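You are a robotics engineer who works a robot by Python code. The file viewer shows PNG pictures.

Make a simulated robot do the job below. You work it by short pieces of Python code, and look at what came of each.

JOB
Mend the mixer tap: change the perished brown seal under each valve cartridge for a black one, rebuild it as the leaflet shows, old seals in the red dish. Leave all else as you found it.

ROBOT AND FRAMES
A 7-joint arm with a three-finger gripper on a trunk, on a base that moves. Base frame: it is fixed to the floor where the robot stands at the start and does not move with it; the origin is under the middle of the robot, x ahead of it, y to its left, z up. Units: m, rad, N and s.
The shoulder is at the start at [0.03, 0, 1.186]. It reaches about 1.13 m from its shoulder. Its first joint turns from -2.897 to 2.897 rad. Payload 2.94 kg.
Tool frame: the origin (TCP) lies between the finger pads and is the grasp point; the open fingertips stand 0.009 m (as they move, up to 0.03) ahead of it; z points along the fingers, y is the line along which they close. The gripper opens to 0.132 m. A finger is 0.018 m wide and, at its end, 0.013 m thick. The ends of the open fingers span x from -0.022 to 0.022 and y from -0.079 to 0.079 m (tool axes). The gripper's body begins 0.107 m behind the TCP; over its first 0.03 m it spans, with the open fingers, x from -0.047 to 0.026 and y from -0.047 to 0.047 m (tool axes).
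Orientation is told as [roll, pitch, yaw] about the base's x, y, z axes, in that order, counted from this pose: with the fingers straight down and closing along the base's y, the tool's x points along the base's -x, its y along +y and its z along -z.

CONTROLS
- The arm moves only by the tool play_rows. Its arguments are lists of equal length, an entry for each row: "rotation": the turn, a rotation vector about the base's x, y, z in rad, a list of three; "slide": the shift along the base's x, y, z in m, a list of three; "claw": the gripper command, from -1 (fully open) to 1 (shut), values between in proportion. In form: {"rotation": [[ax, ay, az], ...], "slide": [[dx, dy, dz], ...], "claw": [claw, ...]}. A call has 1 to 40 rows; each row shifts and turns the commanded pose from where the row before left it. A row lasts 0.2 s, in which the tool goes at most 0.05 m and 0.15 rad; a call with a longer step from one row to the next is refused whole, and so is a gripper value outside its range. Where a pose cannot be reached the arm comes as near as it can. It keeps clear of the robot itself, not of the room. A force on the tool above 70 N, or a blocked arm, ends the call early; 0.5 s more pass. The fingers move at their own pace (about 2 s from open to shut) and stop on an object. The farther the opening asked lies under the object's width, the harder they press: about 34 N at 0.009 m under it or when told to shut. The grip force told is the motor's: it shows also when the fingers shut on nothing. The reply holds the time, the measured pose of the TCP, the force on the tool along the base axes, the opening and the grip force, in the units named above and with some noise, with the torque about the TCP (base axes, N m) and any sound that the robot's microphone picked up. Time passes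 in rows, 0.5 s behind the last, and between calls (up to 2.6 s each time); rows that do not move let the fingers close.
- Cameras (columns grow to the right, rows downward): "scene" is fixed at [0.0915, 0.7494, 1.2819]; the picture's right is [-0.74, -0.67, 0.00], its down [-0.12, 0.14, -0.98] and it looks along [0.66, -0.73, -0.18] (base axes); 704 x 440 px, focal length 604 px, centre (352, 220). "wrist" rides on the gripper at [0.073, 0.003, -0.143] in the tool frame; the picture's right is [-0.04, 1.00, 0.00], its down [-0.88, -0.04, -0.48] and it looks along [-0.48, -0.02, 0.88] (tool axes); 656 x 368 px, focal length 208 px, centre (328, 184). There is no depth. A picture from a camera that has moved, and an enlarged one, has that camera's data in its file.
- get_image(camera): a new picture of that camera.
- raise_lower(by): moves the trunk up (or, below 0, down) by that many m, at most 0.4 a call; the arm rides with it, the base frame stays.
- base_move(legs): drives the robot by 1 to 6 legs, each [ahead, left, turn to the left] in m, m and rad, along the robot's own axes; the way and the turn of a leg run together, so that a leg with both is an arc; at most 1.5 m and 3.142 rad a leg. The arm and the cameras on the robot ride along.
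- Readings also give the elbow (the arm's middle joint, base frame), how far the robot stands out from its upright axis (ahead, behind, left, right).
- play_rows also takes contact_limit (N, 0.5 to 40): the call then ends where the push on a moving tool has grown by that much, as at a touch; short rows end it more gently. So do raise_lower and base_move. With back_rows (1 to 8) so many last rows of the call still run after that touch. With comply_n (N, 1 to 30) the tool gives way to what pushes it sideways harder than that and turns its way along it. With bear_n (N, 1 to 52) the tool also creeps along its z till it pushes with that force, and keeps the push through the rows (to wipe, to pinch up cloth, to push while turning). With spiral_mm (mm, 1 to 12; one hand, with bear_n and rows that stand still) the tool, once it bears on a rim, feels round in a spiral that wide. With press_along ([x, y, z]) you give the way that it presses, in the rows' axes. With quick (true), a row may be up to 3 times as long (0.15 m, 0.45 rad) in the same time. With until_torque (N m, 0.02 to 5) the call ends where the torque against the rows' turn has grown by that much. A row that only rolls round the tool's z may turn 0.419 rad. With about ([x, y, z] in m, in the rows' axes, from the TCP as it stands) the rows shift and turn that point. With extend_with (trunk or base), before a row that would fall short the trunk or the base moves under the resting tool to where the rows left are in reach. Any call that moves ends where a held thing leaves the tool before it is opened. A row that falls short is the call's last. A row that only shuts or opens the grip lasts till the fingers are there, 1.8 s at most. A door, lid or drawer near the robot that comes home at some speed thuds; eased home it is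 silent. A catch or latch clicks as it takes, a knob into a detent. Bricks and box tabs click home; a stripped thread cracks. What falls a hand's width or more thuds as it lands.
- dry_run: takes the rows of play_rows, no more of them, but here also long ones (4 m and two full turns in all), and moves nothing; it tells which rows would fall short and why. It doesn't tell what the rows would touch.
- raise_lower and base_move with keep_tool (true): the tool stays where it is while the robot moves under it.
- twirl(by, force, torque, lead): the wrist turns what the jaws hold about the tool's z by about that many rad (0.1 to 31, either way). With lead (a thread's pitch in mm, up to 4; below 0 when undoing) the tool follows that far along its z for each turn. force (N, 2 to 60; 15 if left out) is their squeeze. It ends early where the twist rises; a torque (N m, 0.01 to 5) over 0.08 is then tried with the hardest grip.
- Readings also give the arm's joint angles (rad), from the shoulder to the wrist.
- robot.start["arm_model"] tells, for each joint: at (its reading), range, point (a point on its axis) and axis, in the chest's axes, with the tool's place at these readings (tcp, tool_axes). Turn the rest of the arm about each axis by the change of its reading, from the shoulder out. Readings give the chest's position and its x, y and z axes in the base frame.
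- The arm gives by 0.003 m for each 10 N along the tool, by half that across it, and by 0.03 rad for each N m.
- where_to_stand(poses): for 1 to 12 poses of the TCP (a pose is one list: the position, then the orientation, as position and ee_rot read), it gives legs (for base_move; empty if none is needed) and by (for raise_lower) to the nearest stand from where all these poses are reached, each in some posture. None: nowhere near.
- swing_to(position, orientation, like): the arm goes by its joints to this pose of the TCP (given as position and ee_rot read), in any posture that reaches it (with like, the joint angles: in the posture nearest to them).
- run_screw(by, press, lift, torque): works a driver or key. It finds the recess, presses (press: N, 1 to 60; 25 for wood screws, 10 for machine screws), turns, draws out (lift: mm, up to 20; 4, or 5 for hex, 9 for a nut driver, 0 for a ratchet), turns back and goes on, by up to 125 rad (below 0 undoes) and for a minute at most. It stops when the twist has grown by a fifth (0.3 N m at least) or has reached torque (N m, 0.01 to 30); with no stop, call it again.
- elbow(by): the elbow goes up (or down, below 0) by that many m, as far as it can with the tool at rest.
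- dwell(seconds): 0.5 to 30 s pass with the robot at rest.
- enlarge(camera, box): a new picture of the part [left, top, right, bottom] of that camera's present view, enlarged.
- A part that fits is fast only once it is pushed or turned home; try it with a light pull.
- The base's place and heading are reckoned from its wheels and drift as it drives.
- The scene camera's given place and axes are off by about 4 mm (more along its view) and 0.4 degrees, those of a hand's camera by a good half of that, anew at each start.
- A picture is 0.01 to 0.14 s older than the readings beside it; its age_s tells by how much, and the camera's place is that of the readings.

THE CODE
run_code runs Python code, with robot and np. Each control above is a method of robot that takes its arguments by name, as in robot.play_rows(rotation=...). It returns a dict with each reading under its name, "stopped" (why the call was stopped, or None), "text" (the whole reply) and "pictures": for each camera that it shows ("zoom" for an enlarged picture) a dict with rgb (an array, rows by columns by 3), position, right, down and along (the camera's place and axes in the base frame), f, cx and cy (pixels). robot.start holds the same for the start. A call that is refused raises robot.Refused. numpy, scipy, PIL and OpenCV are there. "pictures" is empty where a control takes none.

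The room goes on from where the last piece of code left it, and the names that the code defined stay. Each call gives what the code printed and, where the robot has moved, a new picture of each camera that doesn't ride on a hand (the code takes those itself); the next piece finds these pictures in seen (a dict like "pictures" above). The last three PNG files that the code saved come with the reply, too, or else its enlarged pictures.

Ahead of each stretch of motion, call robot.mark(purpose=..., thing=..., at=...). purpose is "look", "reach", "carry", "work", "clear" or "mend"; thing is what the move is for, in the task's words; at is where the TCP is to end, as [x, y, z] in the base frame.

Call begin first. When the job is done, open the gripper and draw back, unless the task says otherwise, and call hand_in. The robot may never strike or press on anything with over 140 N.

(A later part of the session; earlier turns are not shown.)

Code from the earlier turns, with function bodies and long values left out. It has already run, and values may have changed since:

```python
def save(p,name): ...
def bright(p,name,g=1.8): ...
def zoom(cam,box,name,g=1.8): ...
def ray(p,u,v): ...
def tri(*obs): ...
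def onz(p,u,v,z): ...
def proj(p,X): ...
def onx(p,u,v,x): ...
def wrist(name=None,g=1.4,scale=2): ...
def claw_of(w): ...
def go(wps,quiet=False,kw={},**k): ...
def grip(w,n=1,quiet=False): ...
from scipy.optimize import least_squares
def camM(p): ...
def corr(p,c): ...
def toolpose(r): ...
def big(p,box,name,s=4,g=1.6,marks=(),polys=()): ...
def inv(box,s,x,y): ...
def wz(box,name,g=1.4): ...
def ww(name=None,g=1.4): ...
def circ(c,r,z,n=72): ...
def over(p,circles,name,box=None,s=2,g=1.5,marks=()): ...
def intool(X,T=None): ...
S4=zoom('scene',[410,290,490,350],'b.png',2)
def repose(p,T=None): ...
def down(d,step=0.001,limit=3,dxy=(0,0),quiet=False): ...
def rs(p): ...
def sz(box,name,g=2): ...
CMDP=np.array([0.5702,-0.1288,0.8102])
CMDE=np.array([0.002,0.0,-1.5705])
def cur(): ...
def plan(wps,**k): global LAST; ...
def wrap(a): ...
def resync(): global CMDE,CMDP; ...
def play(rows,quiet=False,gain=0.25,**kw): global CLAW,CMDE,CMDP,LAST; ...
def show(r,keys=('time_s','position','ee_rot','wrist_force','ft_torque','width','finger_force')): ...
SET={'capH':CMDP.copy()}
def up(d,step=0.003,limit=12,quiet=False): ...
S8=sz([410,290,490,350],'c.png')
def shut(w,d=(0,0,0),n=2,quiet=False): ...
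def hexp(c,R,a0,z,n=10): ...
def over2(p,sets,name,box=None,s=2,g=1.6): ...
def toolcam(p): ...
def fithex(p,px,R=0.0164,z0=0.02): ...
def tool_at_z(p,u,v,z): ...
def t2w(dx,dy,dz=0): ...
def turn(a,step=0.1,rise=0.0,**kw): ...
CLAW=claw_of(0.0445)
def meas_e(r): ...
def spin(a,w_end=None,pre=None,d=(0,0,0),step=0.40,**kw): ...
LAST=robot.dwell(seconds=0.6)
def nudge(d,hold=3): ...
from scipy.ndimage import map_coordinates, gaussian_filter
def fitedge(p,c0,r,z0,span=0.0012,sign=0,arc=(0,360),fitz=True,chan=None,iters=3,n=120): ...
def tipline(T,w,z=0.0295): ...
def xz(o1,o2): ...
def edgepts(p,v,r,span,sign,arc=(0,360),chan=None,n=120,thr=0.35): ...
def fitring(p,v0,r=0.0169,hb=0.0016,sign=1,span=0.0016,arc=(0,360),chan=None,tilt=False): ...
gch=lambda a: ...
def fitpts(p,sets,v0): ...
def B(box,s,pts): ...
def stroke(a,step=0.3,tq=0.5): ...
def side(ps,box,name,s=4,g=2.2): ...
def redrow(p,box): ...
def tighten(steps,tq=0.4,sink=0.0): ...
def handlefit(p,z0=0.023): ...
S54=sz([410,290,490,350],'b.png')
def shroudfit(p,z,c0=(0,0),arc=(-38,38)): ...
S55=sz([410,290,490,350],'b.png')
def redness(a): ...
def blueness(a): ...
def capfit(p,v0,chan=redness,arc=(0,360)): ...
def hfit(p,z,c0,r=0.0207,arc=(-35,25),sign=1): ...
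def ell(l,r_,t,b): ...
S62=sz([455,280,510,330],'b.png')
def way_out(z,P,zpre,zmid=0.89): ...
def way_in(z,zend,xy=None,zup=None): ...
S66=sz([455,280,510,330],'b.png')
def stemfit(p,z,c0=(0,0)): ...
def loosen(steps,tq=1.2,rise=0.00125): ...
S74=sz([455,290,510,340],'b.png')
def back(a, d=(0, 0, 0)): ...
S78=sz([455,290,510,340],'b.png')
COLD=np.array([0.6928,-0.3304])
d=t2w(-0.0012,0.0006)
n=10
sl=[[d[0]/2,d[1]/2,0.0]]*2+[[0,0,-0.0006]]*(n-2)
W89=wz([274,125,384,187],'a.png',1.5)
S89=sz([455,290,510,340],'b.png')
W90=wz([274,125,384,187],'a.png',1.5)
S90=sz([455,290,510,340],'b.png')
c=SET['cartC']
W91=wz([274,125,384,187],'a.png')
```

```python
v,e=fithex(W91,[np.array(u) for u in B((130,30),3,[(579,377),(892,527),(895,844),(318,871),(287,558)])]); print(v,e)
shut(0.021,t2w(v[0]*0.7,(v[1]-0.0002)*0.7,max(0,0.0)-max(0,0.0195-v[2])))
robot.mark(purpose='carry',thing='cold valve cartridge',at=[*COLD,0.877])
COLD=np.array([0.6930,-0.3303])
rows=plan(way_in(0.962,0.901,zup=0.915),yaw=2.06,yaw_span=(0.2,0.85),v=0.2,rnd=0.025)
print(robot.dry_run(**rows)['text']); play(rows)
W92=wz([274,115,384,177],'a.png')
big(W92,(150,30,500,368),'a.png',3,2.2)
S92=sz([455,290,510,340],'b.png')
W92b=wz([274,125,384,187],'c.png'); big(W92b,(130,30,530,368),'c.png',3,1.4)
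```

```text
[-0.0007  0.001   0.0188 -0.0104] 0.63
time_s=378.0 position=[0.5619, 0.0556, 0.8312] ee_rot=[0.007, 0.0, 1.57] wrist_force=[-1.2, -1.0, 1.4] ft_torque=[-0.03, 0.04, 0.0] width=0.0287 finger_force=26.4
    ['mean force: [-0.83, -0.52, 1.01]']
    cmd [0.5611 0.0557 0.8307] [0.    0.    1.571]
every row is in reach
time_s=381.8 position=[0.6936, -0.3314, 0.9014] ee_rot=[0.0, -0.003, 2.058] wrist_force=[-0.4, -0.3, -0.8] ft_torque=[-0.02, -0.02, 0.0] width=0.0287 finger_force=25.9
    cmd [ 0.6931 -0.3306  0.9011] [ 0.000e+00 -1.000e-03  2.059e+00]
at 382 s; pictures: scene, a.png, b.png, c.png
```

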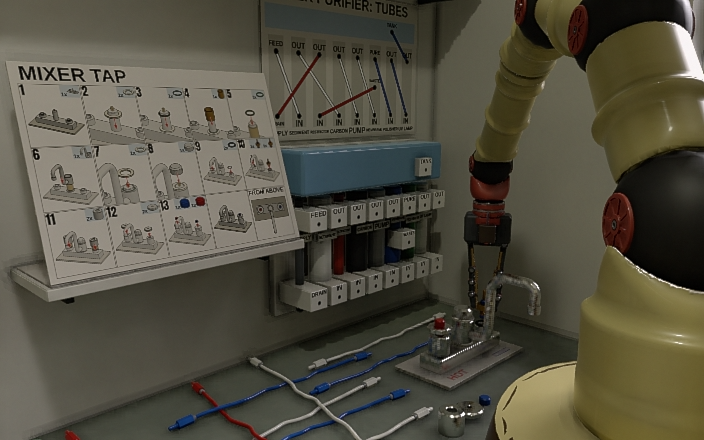

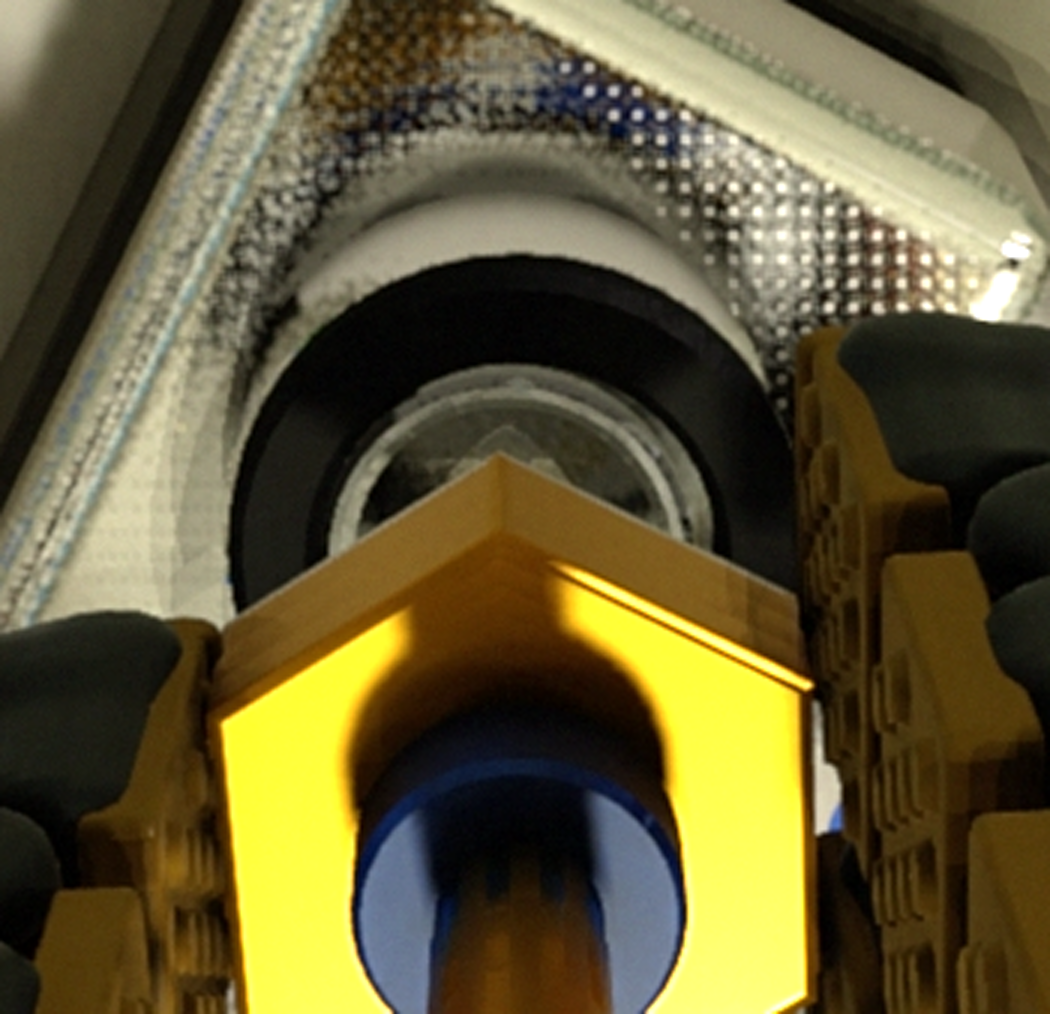

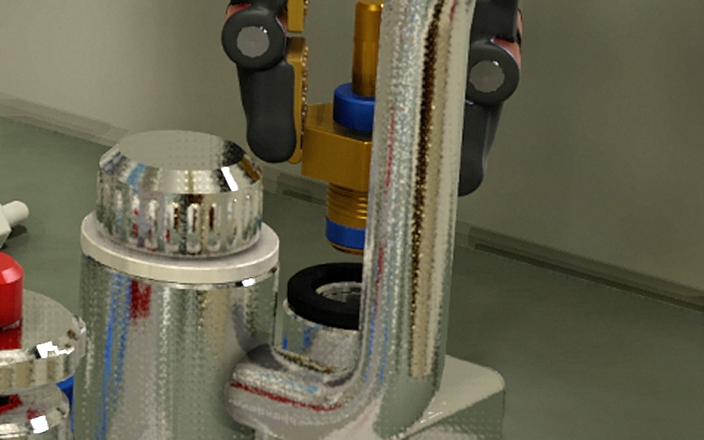

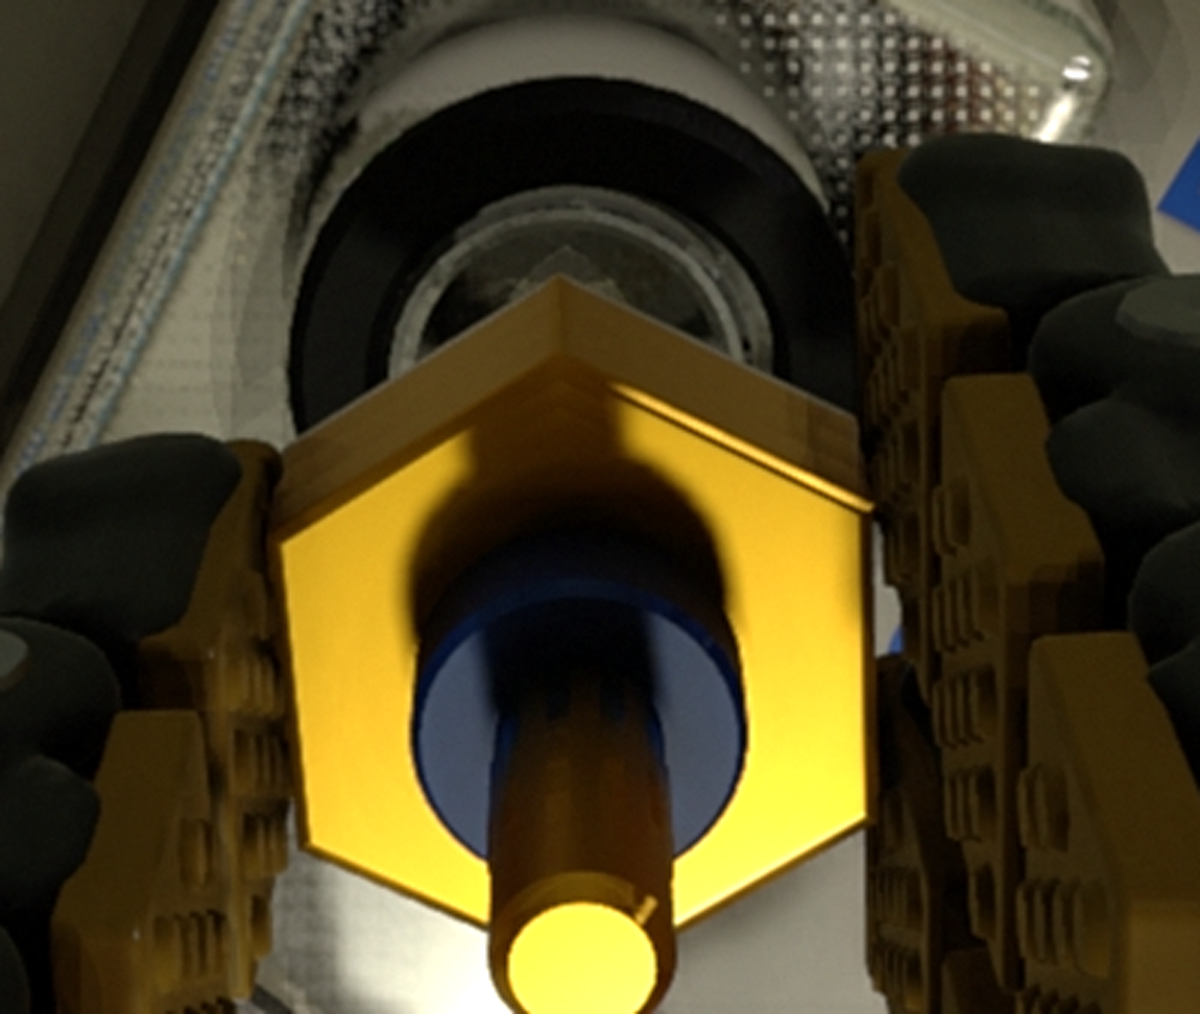

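```python
lip=B((150,30),3,[(331,545),(358,462),(425,405),(510,386),(595,404),(658,458),(686,535)])
lp,_=fitpts(W92,[(lip,0.0104,0)],[0,0,0.063]); print('lip',lp)
print('ring',fitring(W92,[0,0,0.063],arc=(-85,60)))
hv,e=fithex(W92b,[np.array(u) for u in B((130,30),3,[(561,357),(874,509),(876,824),(301,847),(273,541)])]); print('hex',hv,e)
q=toolcam(W92); P=np.array([onz(q,*u,0.0628) for u in lip]); s=least_squares(lambda c:(np.hypot(P[:,0]-c[0],P[:,1]-c[1])-0.0104)*1e3,[0,0],x_scale=1e-3); print(s.x)
off=(0.5*(s.x+lp[:2])-hv[:2]); print(off)
d=t2w(*(off*0.7))
r=down(0.029,step=0.0016,limit=6,dxy=d[:2])
S93=sz([455,290,510,340],'b.png')
```

```text
lip [ 0.0001  -0.00041  0.06239]
ring (array([2.000e-05, 8.000e-05, 6.462e-02, 0.000e+00, 0.000e+00]), 48, 0.026)
hex [-0.0003  0.0002  0.0204 -0.0076] 0.76
[ 1.26013460e-05 -4.05619703e-04]
[ 0.0003563  -0.00060781]
time_s=385.5 position=[0.6936, -0.3317, 0.8773] ee_rot=[0.002, -0.008, 2.057] wrist_force=[-1.8, 0.6, 0.5] ft_torque=[0.06, 0.04, 0.0] width=0.0287 finger_force=26.2
    ["stopped in row 16: the force on the tool changed by as much as was asked; the commanded pose now lies on the row's line, as far along as the tool got"]
    cmd [ 0.6936 -0.3306  0.8773] [ 0.000e+00 -1.000e-03  2.059e+00]
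at 386 s; pictures: scene, b.png
```

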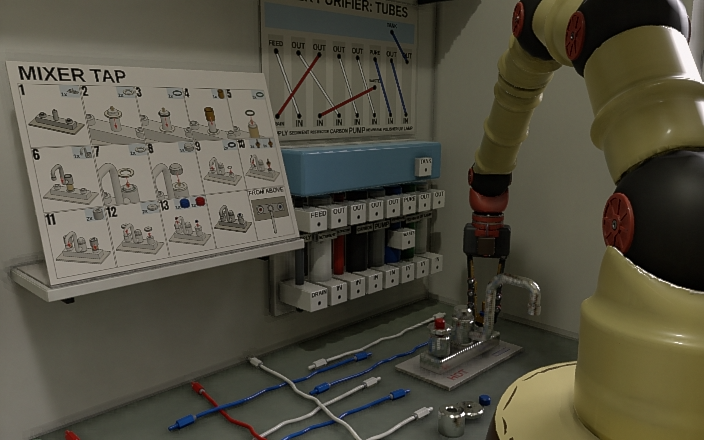

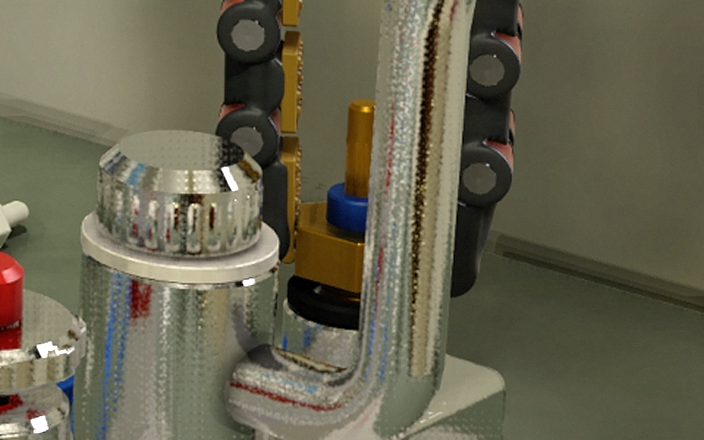

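```python
robot.mark(purpose='work',thing='cold valve cartridge (screw in)',at=[*COLD,0.873])
r=spin(-5*np.pi/3,step=0.3,bear_n=4,until_torque=0.5)
if not r['stopped']:
    spin(5*np.pi/3,pre=0.040)
S94=sz([455,290,510,340],'b.png')
side([S74,S93,S94],(280,90,385,340),'b.png',4,2.4)
W94=wz([274,125,384,187],'a.png')
```

```text
time_s=389.8 position=[0.6944, -0.3307, 0.8761] ee_rot=[-0.005, 0.003, 3.107] wrist_force=[-1.3, 6.4, 2.7] ft_torque=[0.15, -0.15, 0.0] width=0.0287 finger_force=26.4
    cmd [ 0.6936 -0.3306  0.8761] [-1.000e-03 -0.000e+00 -3.176e+00]
time_s=394.7 position=[0.6932, -0.332, 0.8754] ee_rot=[0.005, -0.004, 2.063] wrist_force=[0.8, 0.1, -0.6] ft_torque=[-0.06, -0.04, 0.03] width=0.0401 finger_force=0.1
    cmd [ 0.6936 -0.3306  0.8761] [-0.00e+00 -1.00e-03  2.06e+00]
at 395 s; pictures: scene, b.png, a.png
```

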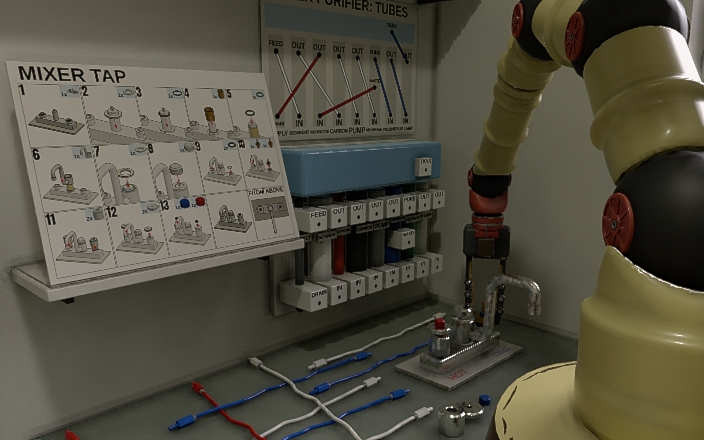

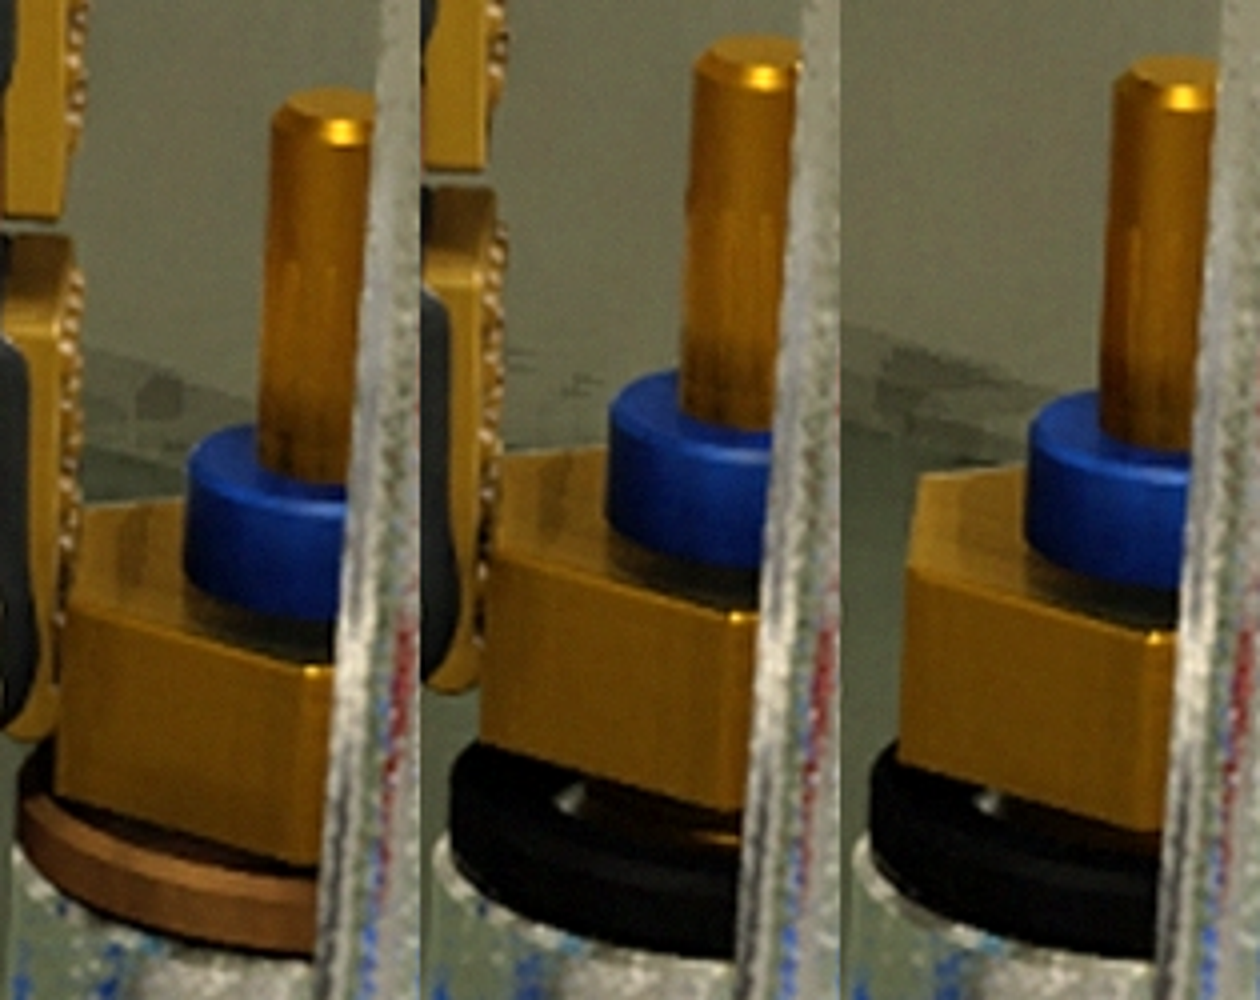

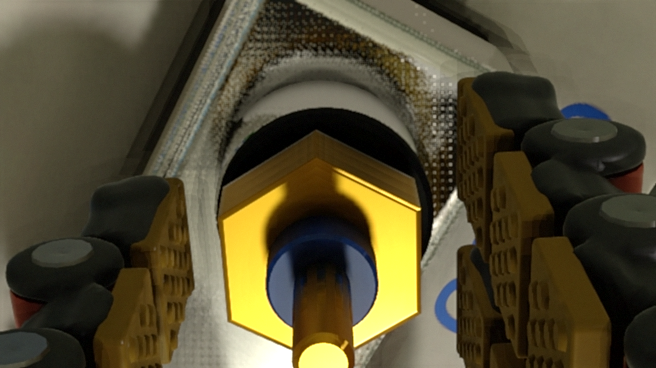

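```python
shut(0.020,(-0.0002,0.0006,0),n=1,quiet=True)
r=spin(-5*np.pi/3,step=0.3,bear_n=3,until_torque=0.5)
if not r['stopped']:
    spin(5*np.pi/3,pre=0.040)
    r=stroke(-5*np.pi/3)
if not r['stopped']:
    spin(4*np.pi/3,pre=0.040)
    grip(0.018,quiet=True)
    r=tighten([0.1]+[0.3]*7+[0.2]+[0.09]*19,tq=0.4)
S95=sz([455,290,510,340],'b.png')
W95=wz([274,125,384,187],'a.png')
```

```text
time_s=400.3 position=[0.6941, -0.3301, 0.8743] ee_rot=[-0.002, 0.002, 3.103] wrist_force=[2.0, 4.7, 2.8] ft_torque=[0.0, -0.21, 0.02] width=0.0286 finger_force=27.6
    cmd [ 0.6934 -0.33    0.8743] [-1.00e-03 -0.00e+00 -3.18e+00]
time_s=405.2 position=[0.6935, -0.3302, 0.8719] ee_rot=[0.003, -0.002, 2.062] wrist_force=[0.9, 0.0, -0.3] ft_torque=[-0.01, -0.03, -0.04] width=0.04 finger_force=0.1
    cmd [ 0.6934 -0.33    0.8743] [-0.000e+00 -1.000e-03  2.056e+00]
time_s=410.4 position=[0.6938, -0.3311, 0.872] ee_rot=[-0.005, 0.003, 3.1] wrist_force=[0.7, 3.3, 1.7] ft_torque=[-0.02, -0.12, 0.05] width=0.0289 finger_force=27.6
    cmd [ 0.6935 -0.3301  0.872 ] [-1.000e-03 -1.000e-03 -3.183e+00]
time_s=414.5 position=[0.6908, -0.3312, 0.8712] ee_rot=[0.007, 0.003, 1.011] wrist_force=[-0.1, 0.0, -0.2] ft_torque=[-0.02, 0.01, 0.02] width=0.0399 finger_force=0.2
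    cmd [ 0.6935 -0.3301  0.872 ] [ 0.002 -0.     1.006]
time_s=423.2 position=[0.6943, -0.3304, 0.8699] ee_rot=[-0.004, 0.003, -2.54] wrist_force=[-0.2, 1.1, 1.2] ft_torque=[-0.07, 0.0, -0.31] width=0.0287 finger_force=33.6
    ['stopped in row 23: the torque grew by the amount asked; the commanded pose is now the measured one']
    cmd [ 0.6933 -0.3305  0.8716] [-1.00e-03 -2.00e-03 -2.54e+00]
at 423 s; pictures: scene, b.png, a.png
```

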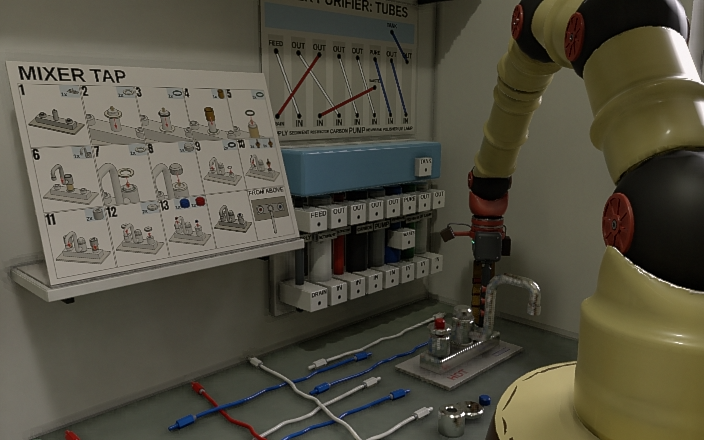

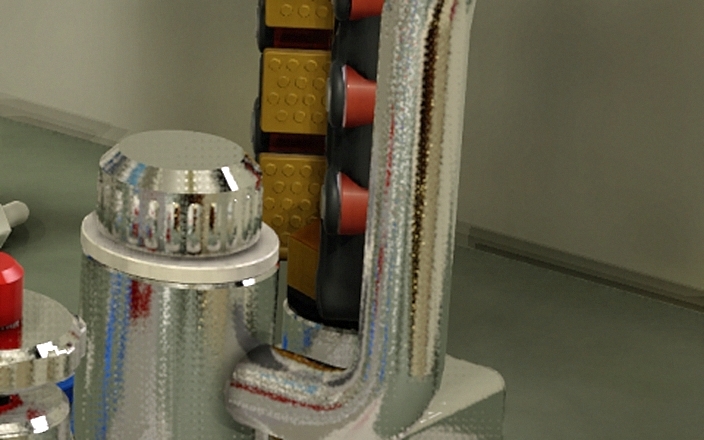

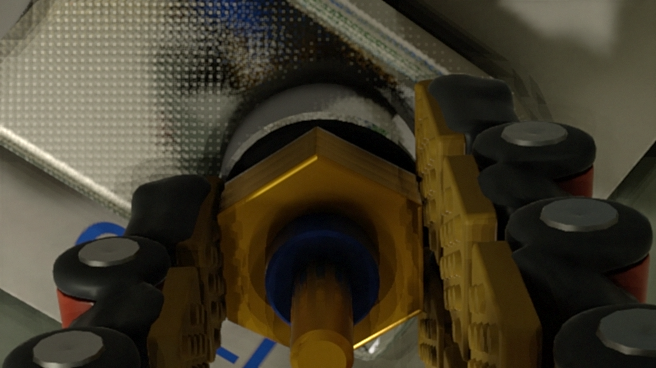

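```python
resync()
r=tighten([0.02]*8,tq=0.2)
```

```text
time_s=424.1 position=[0.6943, -0.3303, 0.8699] ee_rot=[-0.006, 0.001, -2.546] wrist_force=[-1.3, -2.6, -0.5] ft_torque=[-0.01, -0.02, -0.14] width=0.0287 finger_force=33.6
    ['stopped in row 3: the torque grew by the amount asked; the commanded pose is now the measured one']
    cmd [ 0.6943 -0.3304  0.8699] [-0.004  0.003 -2.546]
at 424 s; pictures: scene
```

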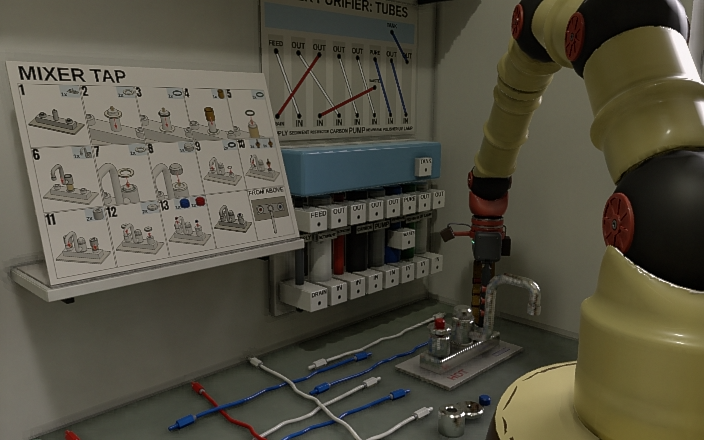

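```python
resync()
r=tighten([0.01]*5+[0.0]*2,tq=0.7)
```

```text
time_s=426.0 position=[0.6943, -0.3303, 0.8699] ee_rot=[-0.005, 0.002, -2.575] wrist_force=[-0.5, -2.7, 0.0] ft_torque=[-0.03, -0.01, 0.34] width=0.0287 finger_force=33.5
    ['mean force: [-0.28, -2.66, -0.27]']
    cmd [ 0.6943 -0.3303  0.8699] [-6.000e-03  1.000e-03 -2.596e+00]
at 426 s; pictures: scene
```

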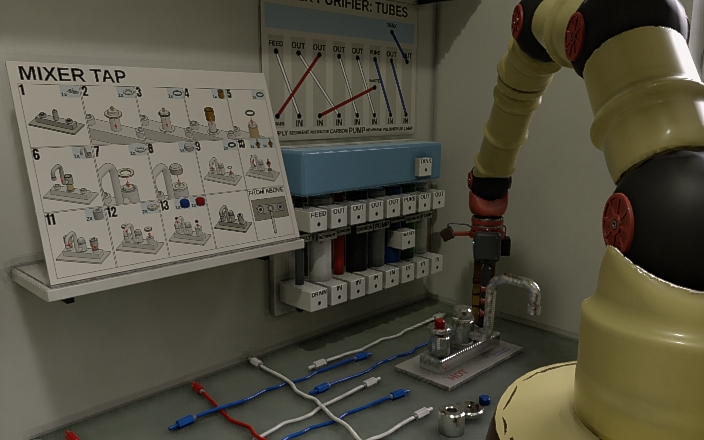

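```python
W96=wz([274,125,384,187],'a.png')
side([W95,W96],(190,60,460,368),'a.png',3,2.2)
```

```text
at 426 s; pictures: a.png
```

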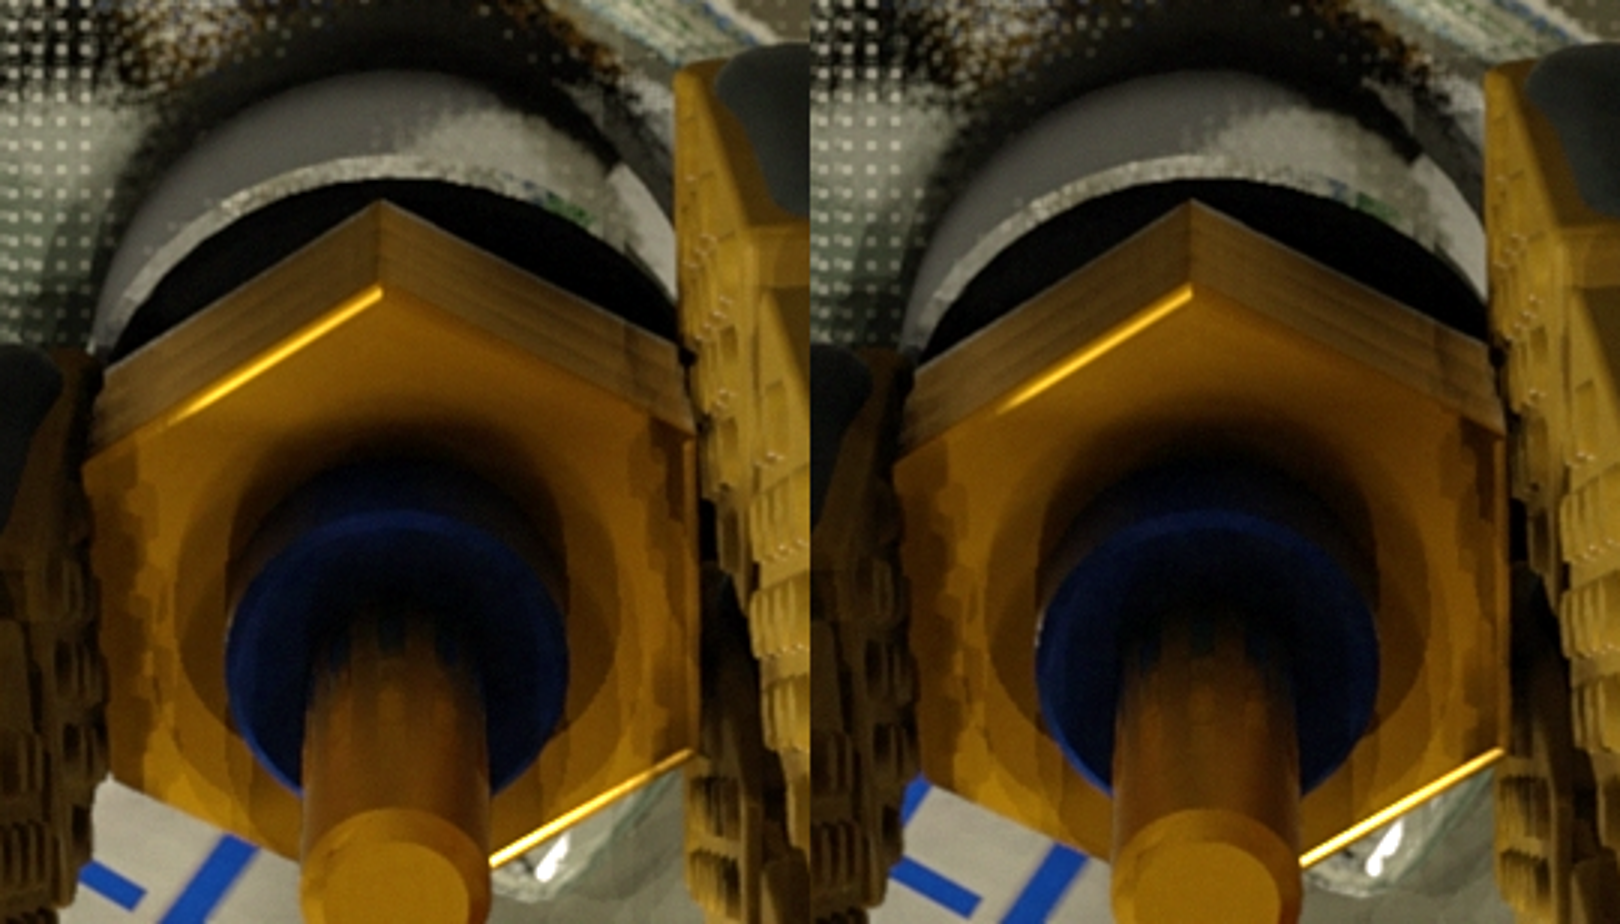

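```python
y0=LAST['ee_rot'][2]
r=tighten([0.02]*16+[0.0]*2,tq=0.3)
print(LAST['ee_rot'][2]-y0)
W97=wz([274,125,384,187],'a.png')
side([W96,W97],(190,60,460,368),'a.png',3,2.2)
```

```text
time_s=432.9 position=[0.6944, -0.3306, 0.8698] ee_rot=[-0.002, -0.001, -2.899] wrist_force=[-3.1, -0.9, -0.2] ft_torque=[-0.05, -0.07, 0.22] width=0.0287 finger_force=33.6
    ['mean force: [-2.42, -0.52, 0.39]']
    cmd [ 0.6943 -0.3303  0.8699] [-6.000e-03 -1.000e-03 -2.916e+00]
-0.32399999999999984
at 433 s; pictures: scene, a.png
```

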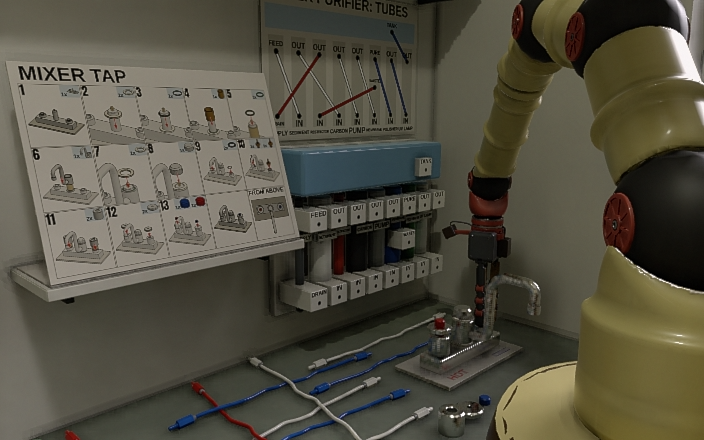

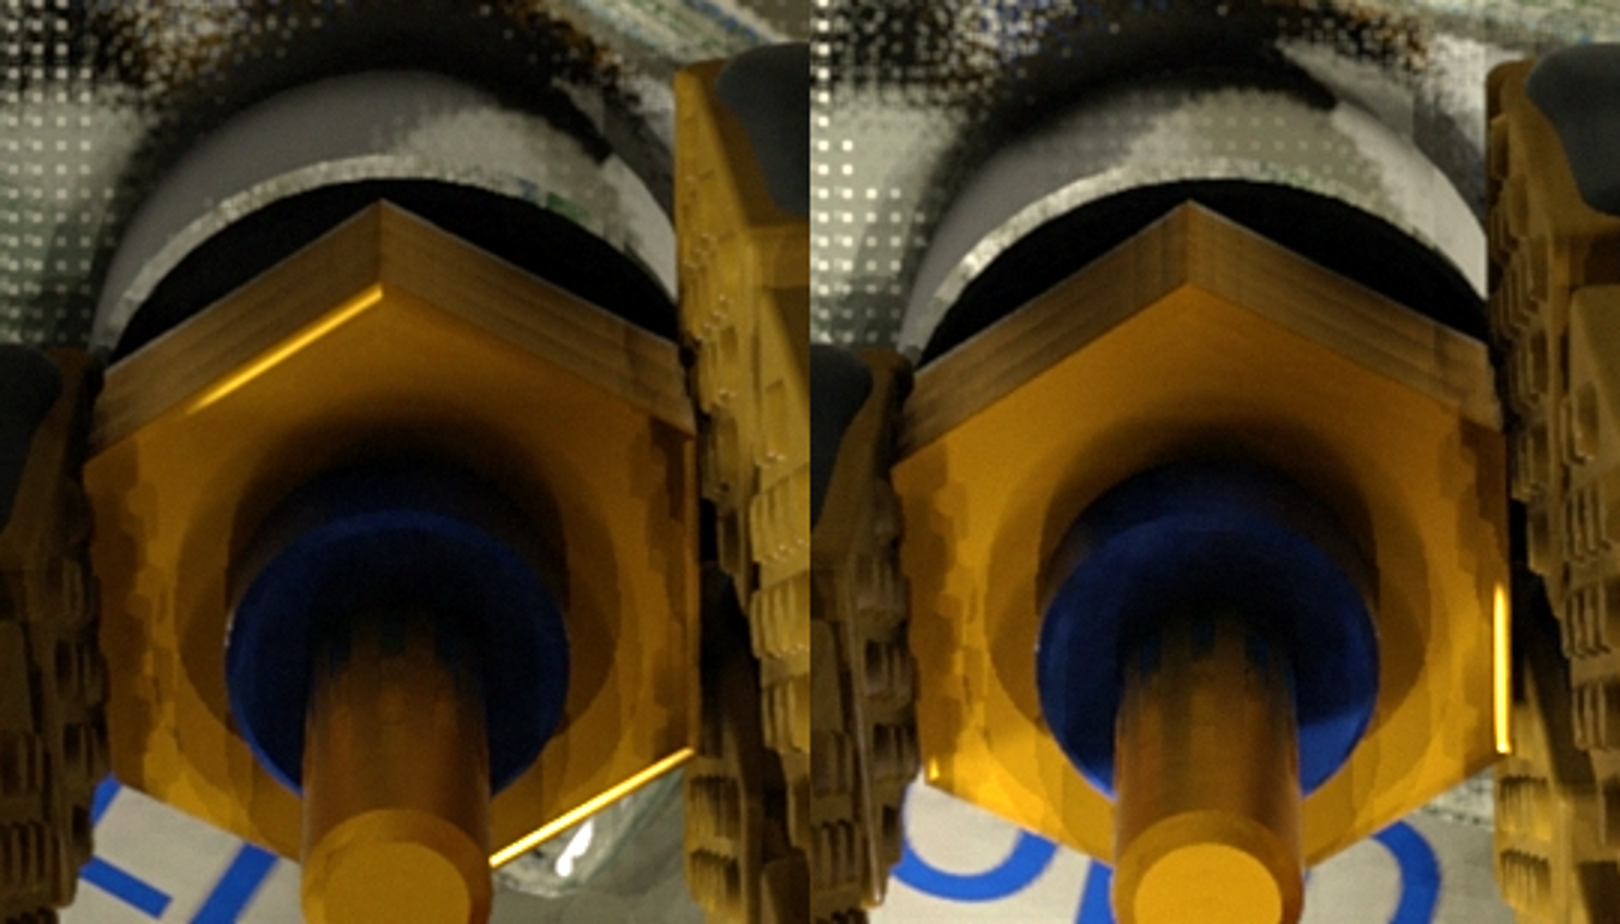

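```python
print('hex in grip',fithex(W97,[np.array(u) for u in B((190,60),3,[(1188-810,285),(1506-810,440),(1510-810,752),(921-810,778),(892-810,464)])]))
resync()
robot.mark(purpose='mend',thing='cold valve cartridge (regrip higher and tighten)',at=[*COLD,0.873])
z=np.array([0,0,1.]); a=2*np.pi/3; wts=np.array([0.5,1,1,1,1,1,0.5]); wts/=wts.sum(); c=claw_of(0.040)
d=np.array([0.6935,-0.3303,0.8735])-CMDP
play(dict(rotation=[[0,0,0],[-CMDE[0],-CMDE[1],0]]+[(z*a*x).tolist() for x in wts],slide=[[0,0,0],d.tolist()]+[[0,0,0]]*7,claw=[c]*9),gain=0)
W98=wz([274,125,384,187],'a.png'); big(W98,(130,30,530,368),'a.png',3,1.8)
S98=sz([455,290,510,340],'b.png')
side([S74,S94,S98],(280,90,385,340),'b.png',4,2.4)
```

```text
hex in grip (array([ 0.0002, -0.    ,  0.0171, -0.0043]), np.float64(0.82))
time_s=435.8 position=[0.6934, -0.3279, 0.8744] ee_rot=[-0.008, 0.003, -0.809] wrist_force=[-0.5, 0.2, 0.4] ft_torque=[0.05, -0.03, -0.02] width=0.04 finger_force=0.1
    cmd [ 0.6935 -0.3303  0.8735] [-0.004 -0.001 -0.805]
at 436 s; pictures: scene, a.png, b.png
```

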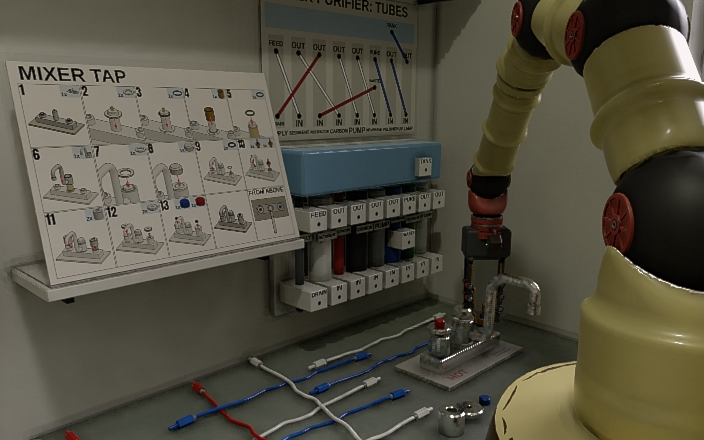

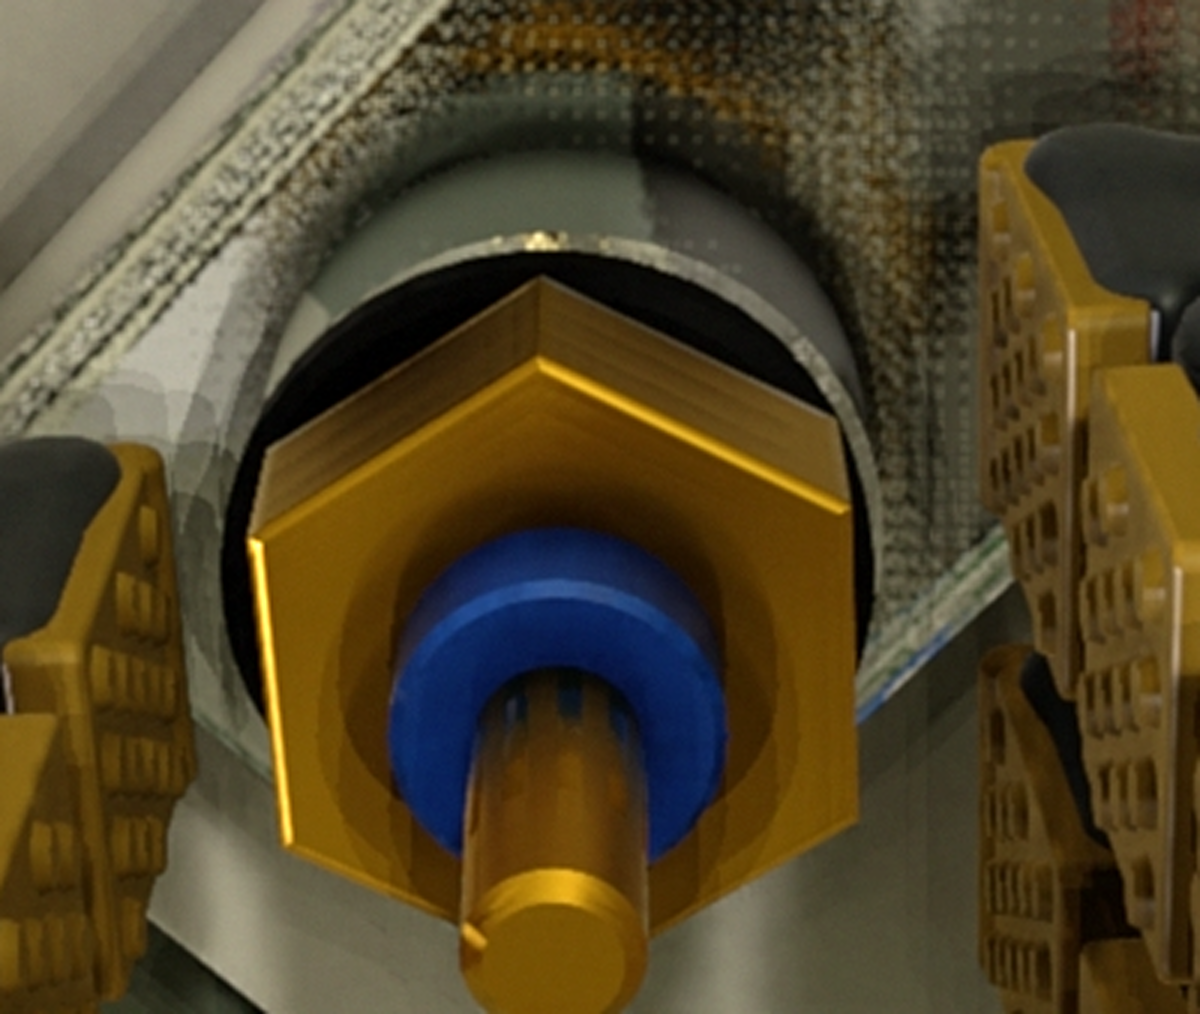

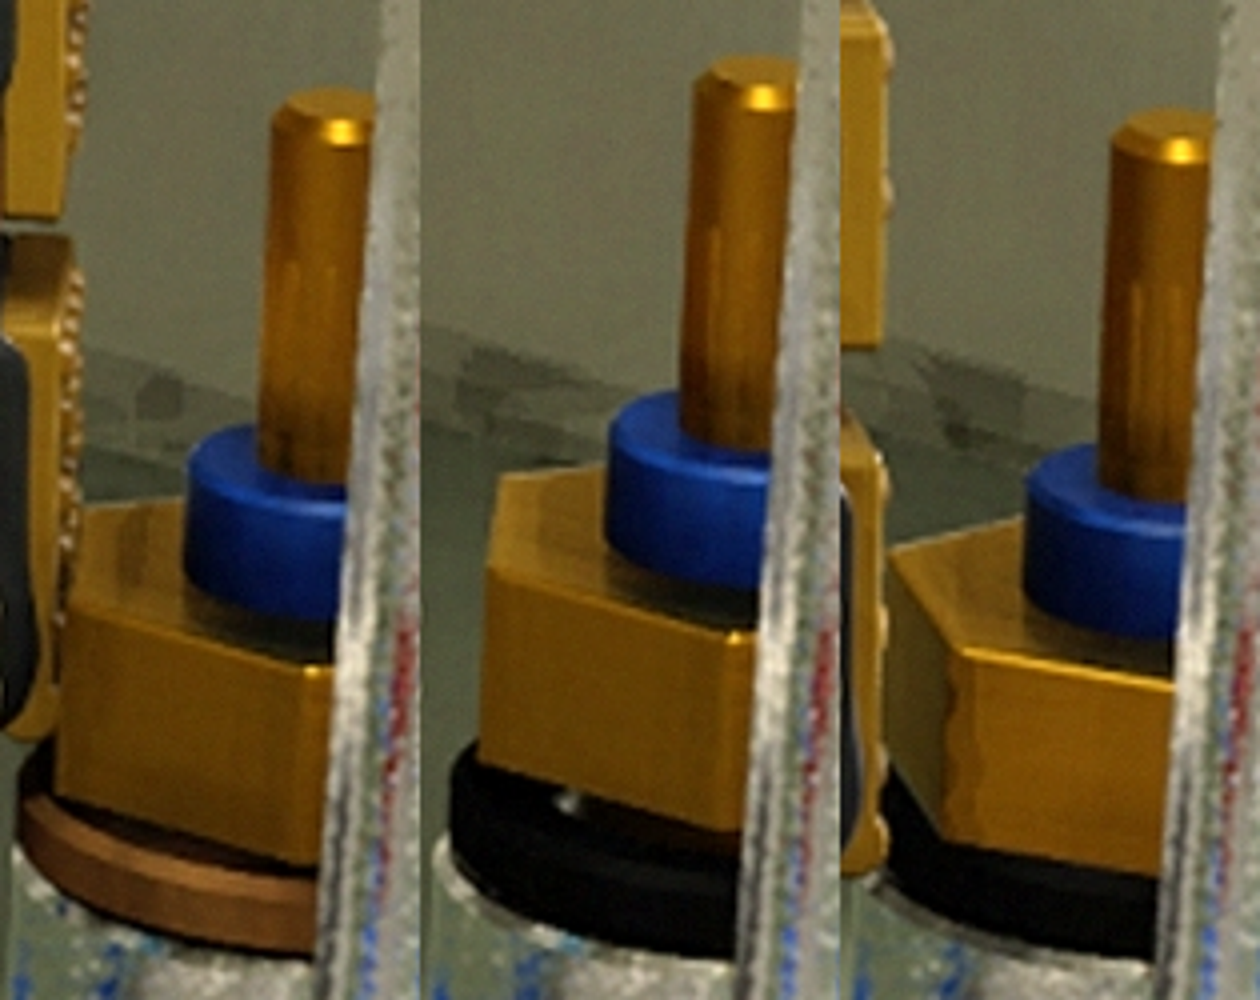

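```python
v,e=fithex(W98,[np.array(u) for u in B((130,30),3,[(540,357),(851,510),(858,821),(286,847),(249,540)])]); print(v,e)
shut(0.018,t2w(v[0]*0.6,v[1]*0.6,0),n=1)
W99=wz([274,125,384,187],'a.png')
y0=LAST['ee_rot'][2]
r=tighten([0.025]*28,tq=0.5)
print('turned',LAST['ee_rot'][2]-y0)
W100=wz([274,125,384,187],'a.png')
side([W99,W100],(190,60,460,368),'a.png',3,2.0)
```

```text
[-0.0003 -0.0008  0.0207 -0.0122] 0.87
time_s=437.4 position=[0.6933, -0.3295, 0.8748] ee_rot=[-0.008, 0.003, -0.813] wrist_force=[0.3, 0.3, 0.3] ft_torque=[0.03, 0.07, -0.01] width=0.0287 finger_force=34.0
    cmd [ 0.6933 -0.3308  0.8735] [-0.004 -0.001 -0.805]
time_s=438.3 position=[0.6931, -0.3293, 0.8748] ee_rot=[-0.007, -0.001, -0.82] wrist_force=[1.0, -0.6, -0.4] ft_torque=[-0.03, -0.16, -0.03] width=0.0287 finger_force=33.4
    ['stopped in row 3: the torque grew by the amount asked; the commanded pose is now the measured one']
    cmd [ 0.6933 -0.3308  0.8735] [-0.004 -0.002 -0.82 ]
turned -0.007000000000000006
at 438 s; pictures: scene, a.png
```

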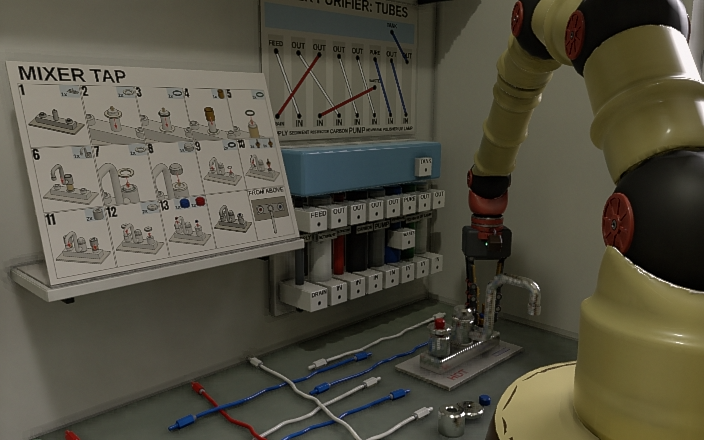

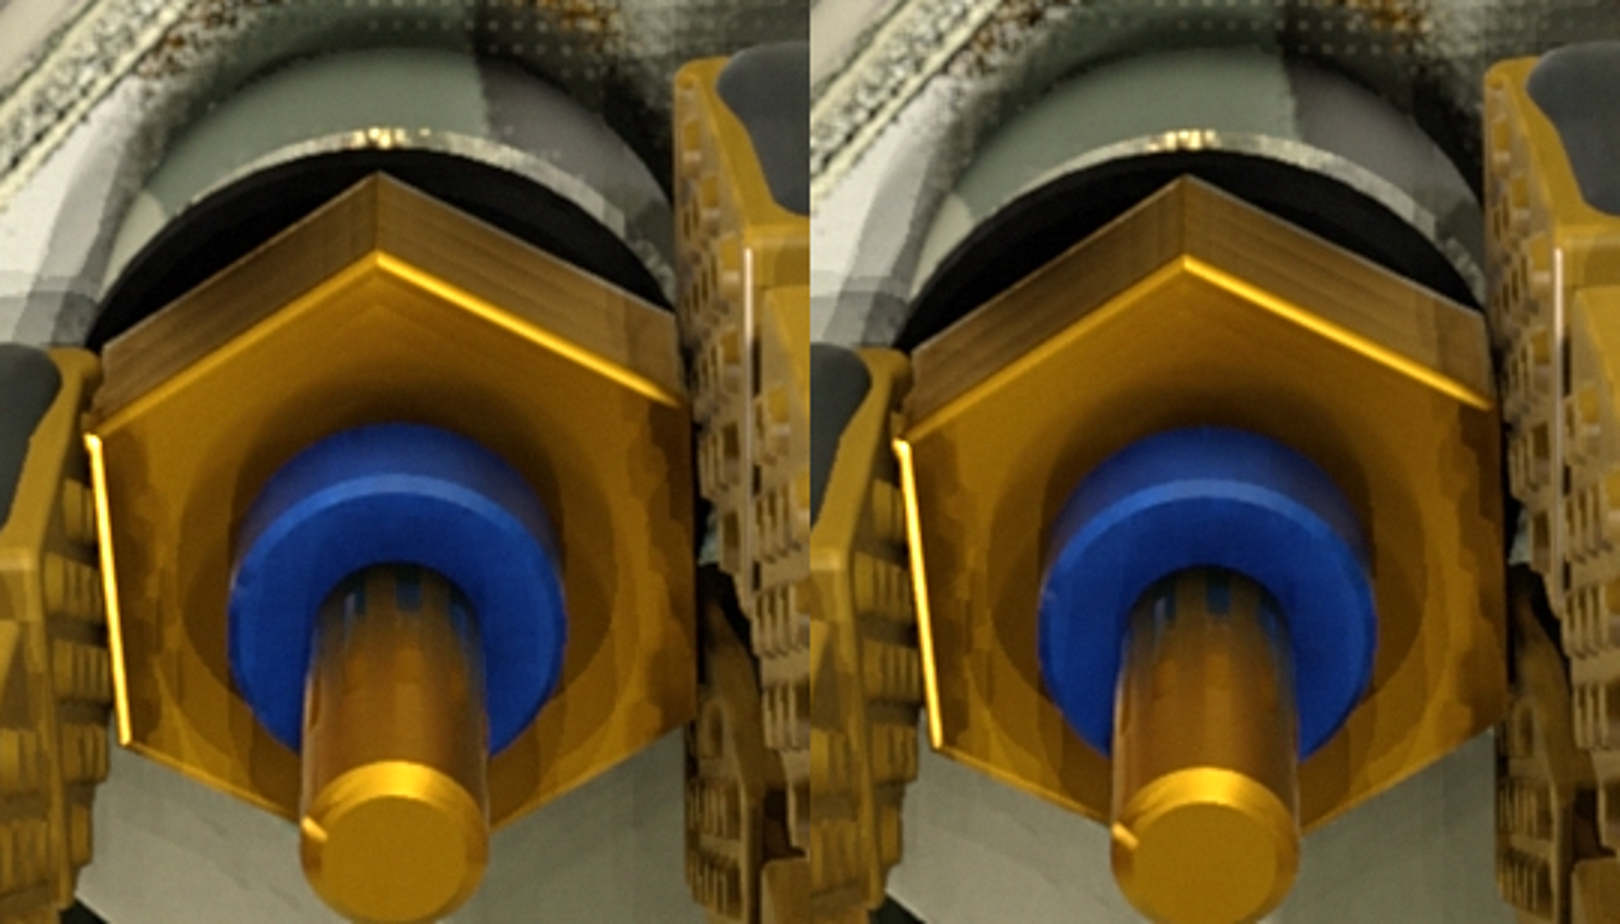

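```python
def vshift(p1,p2,box,chan=lambda a:a.mean(2)):
    l,t,r_,b=box; A=gaussian_filter(chan(np.asarray(p1['rgb']).astype(float)),0.8); Bm=gaussian_filter(chan(np.asarray(p2['rgb']).astype(float)),0.8)
    yy,xx=np.mgrid[t:b,l:r_].astype(float); a=A[t:b,l:r_]; a=(a-a.mean())/a.std()
    def f(d):
        w=map_coordinates(Bm,[yy+d[1],xx+d[0]],order=3); return ((w-w.mean())/w.std()-a).ravel()
    best=min((least_squares(f,[0,d0],diff_step=None,x_scale=1.0) for d0 in (-1.1,0.1,1.1)),key=lambda s:s.cost); return best.x.round(2),round(float(np.sqrt(np.mean(best.fun**2))),2)
gold=lambda a:(a[...,0]-a[...,2])/(a[...,0]+a[...,2]+10)*200
print('hot collar',vshift(S8,S54,(240,303,258,322),redness),vshift(S8,S54,(294,303,312,322),redness))
print('hot stem top',vshift(S4,S55,(258,225,296,243),gold))
print('fixed ref',vshift(S8,S54,(560,70,612,100),blueness))
S101=sz([455,280,510,330],'b.png')
print('cold stem top',vshift(S62,S101,(342,200,372,218),gold),'collar',vshift(S66,S101,(322,284,346,306),blueness))
side([S62,S101],(300,190,390,350),'b.png',5,2.4)
```

```text
hot collar (array([0.69, 0.27]), 0.07) (array([0.68, 0.37]), 0.09)
hot stem top (array([0.47, 0.26]), 0.09)
fixed ref (array([0.13, 0.15]), 0.05)
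cold stem top (array([-0.24,  0.2 ]), 0.09) collar (array([ 0.2 , -0.96]), 0.15)
at 438 s; pictures: b.png
```

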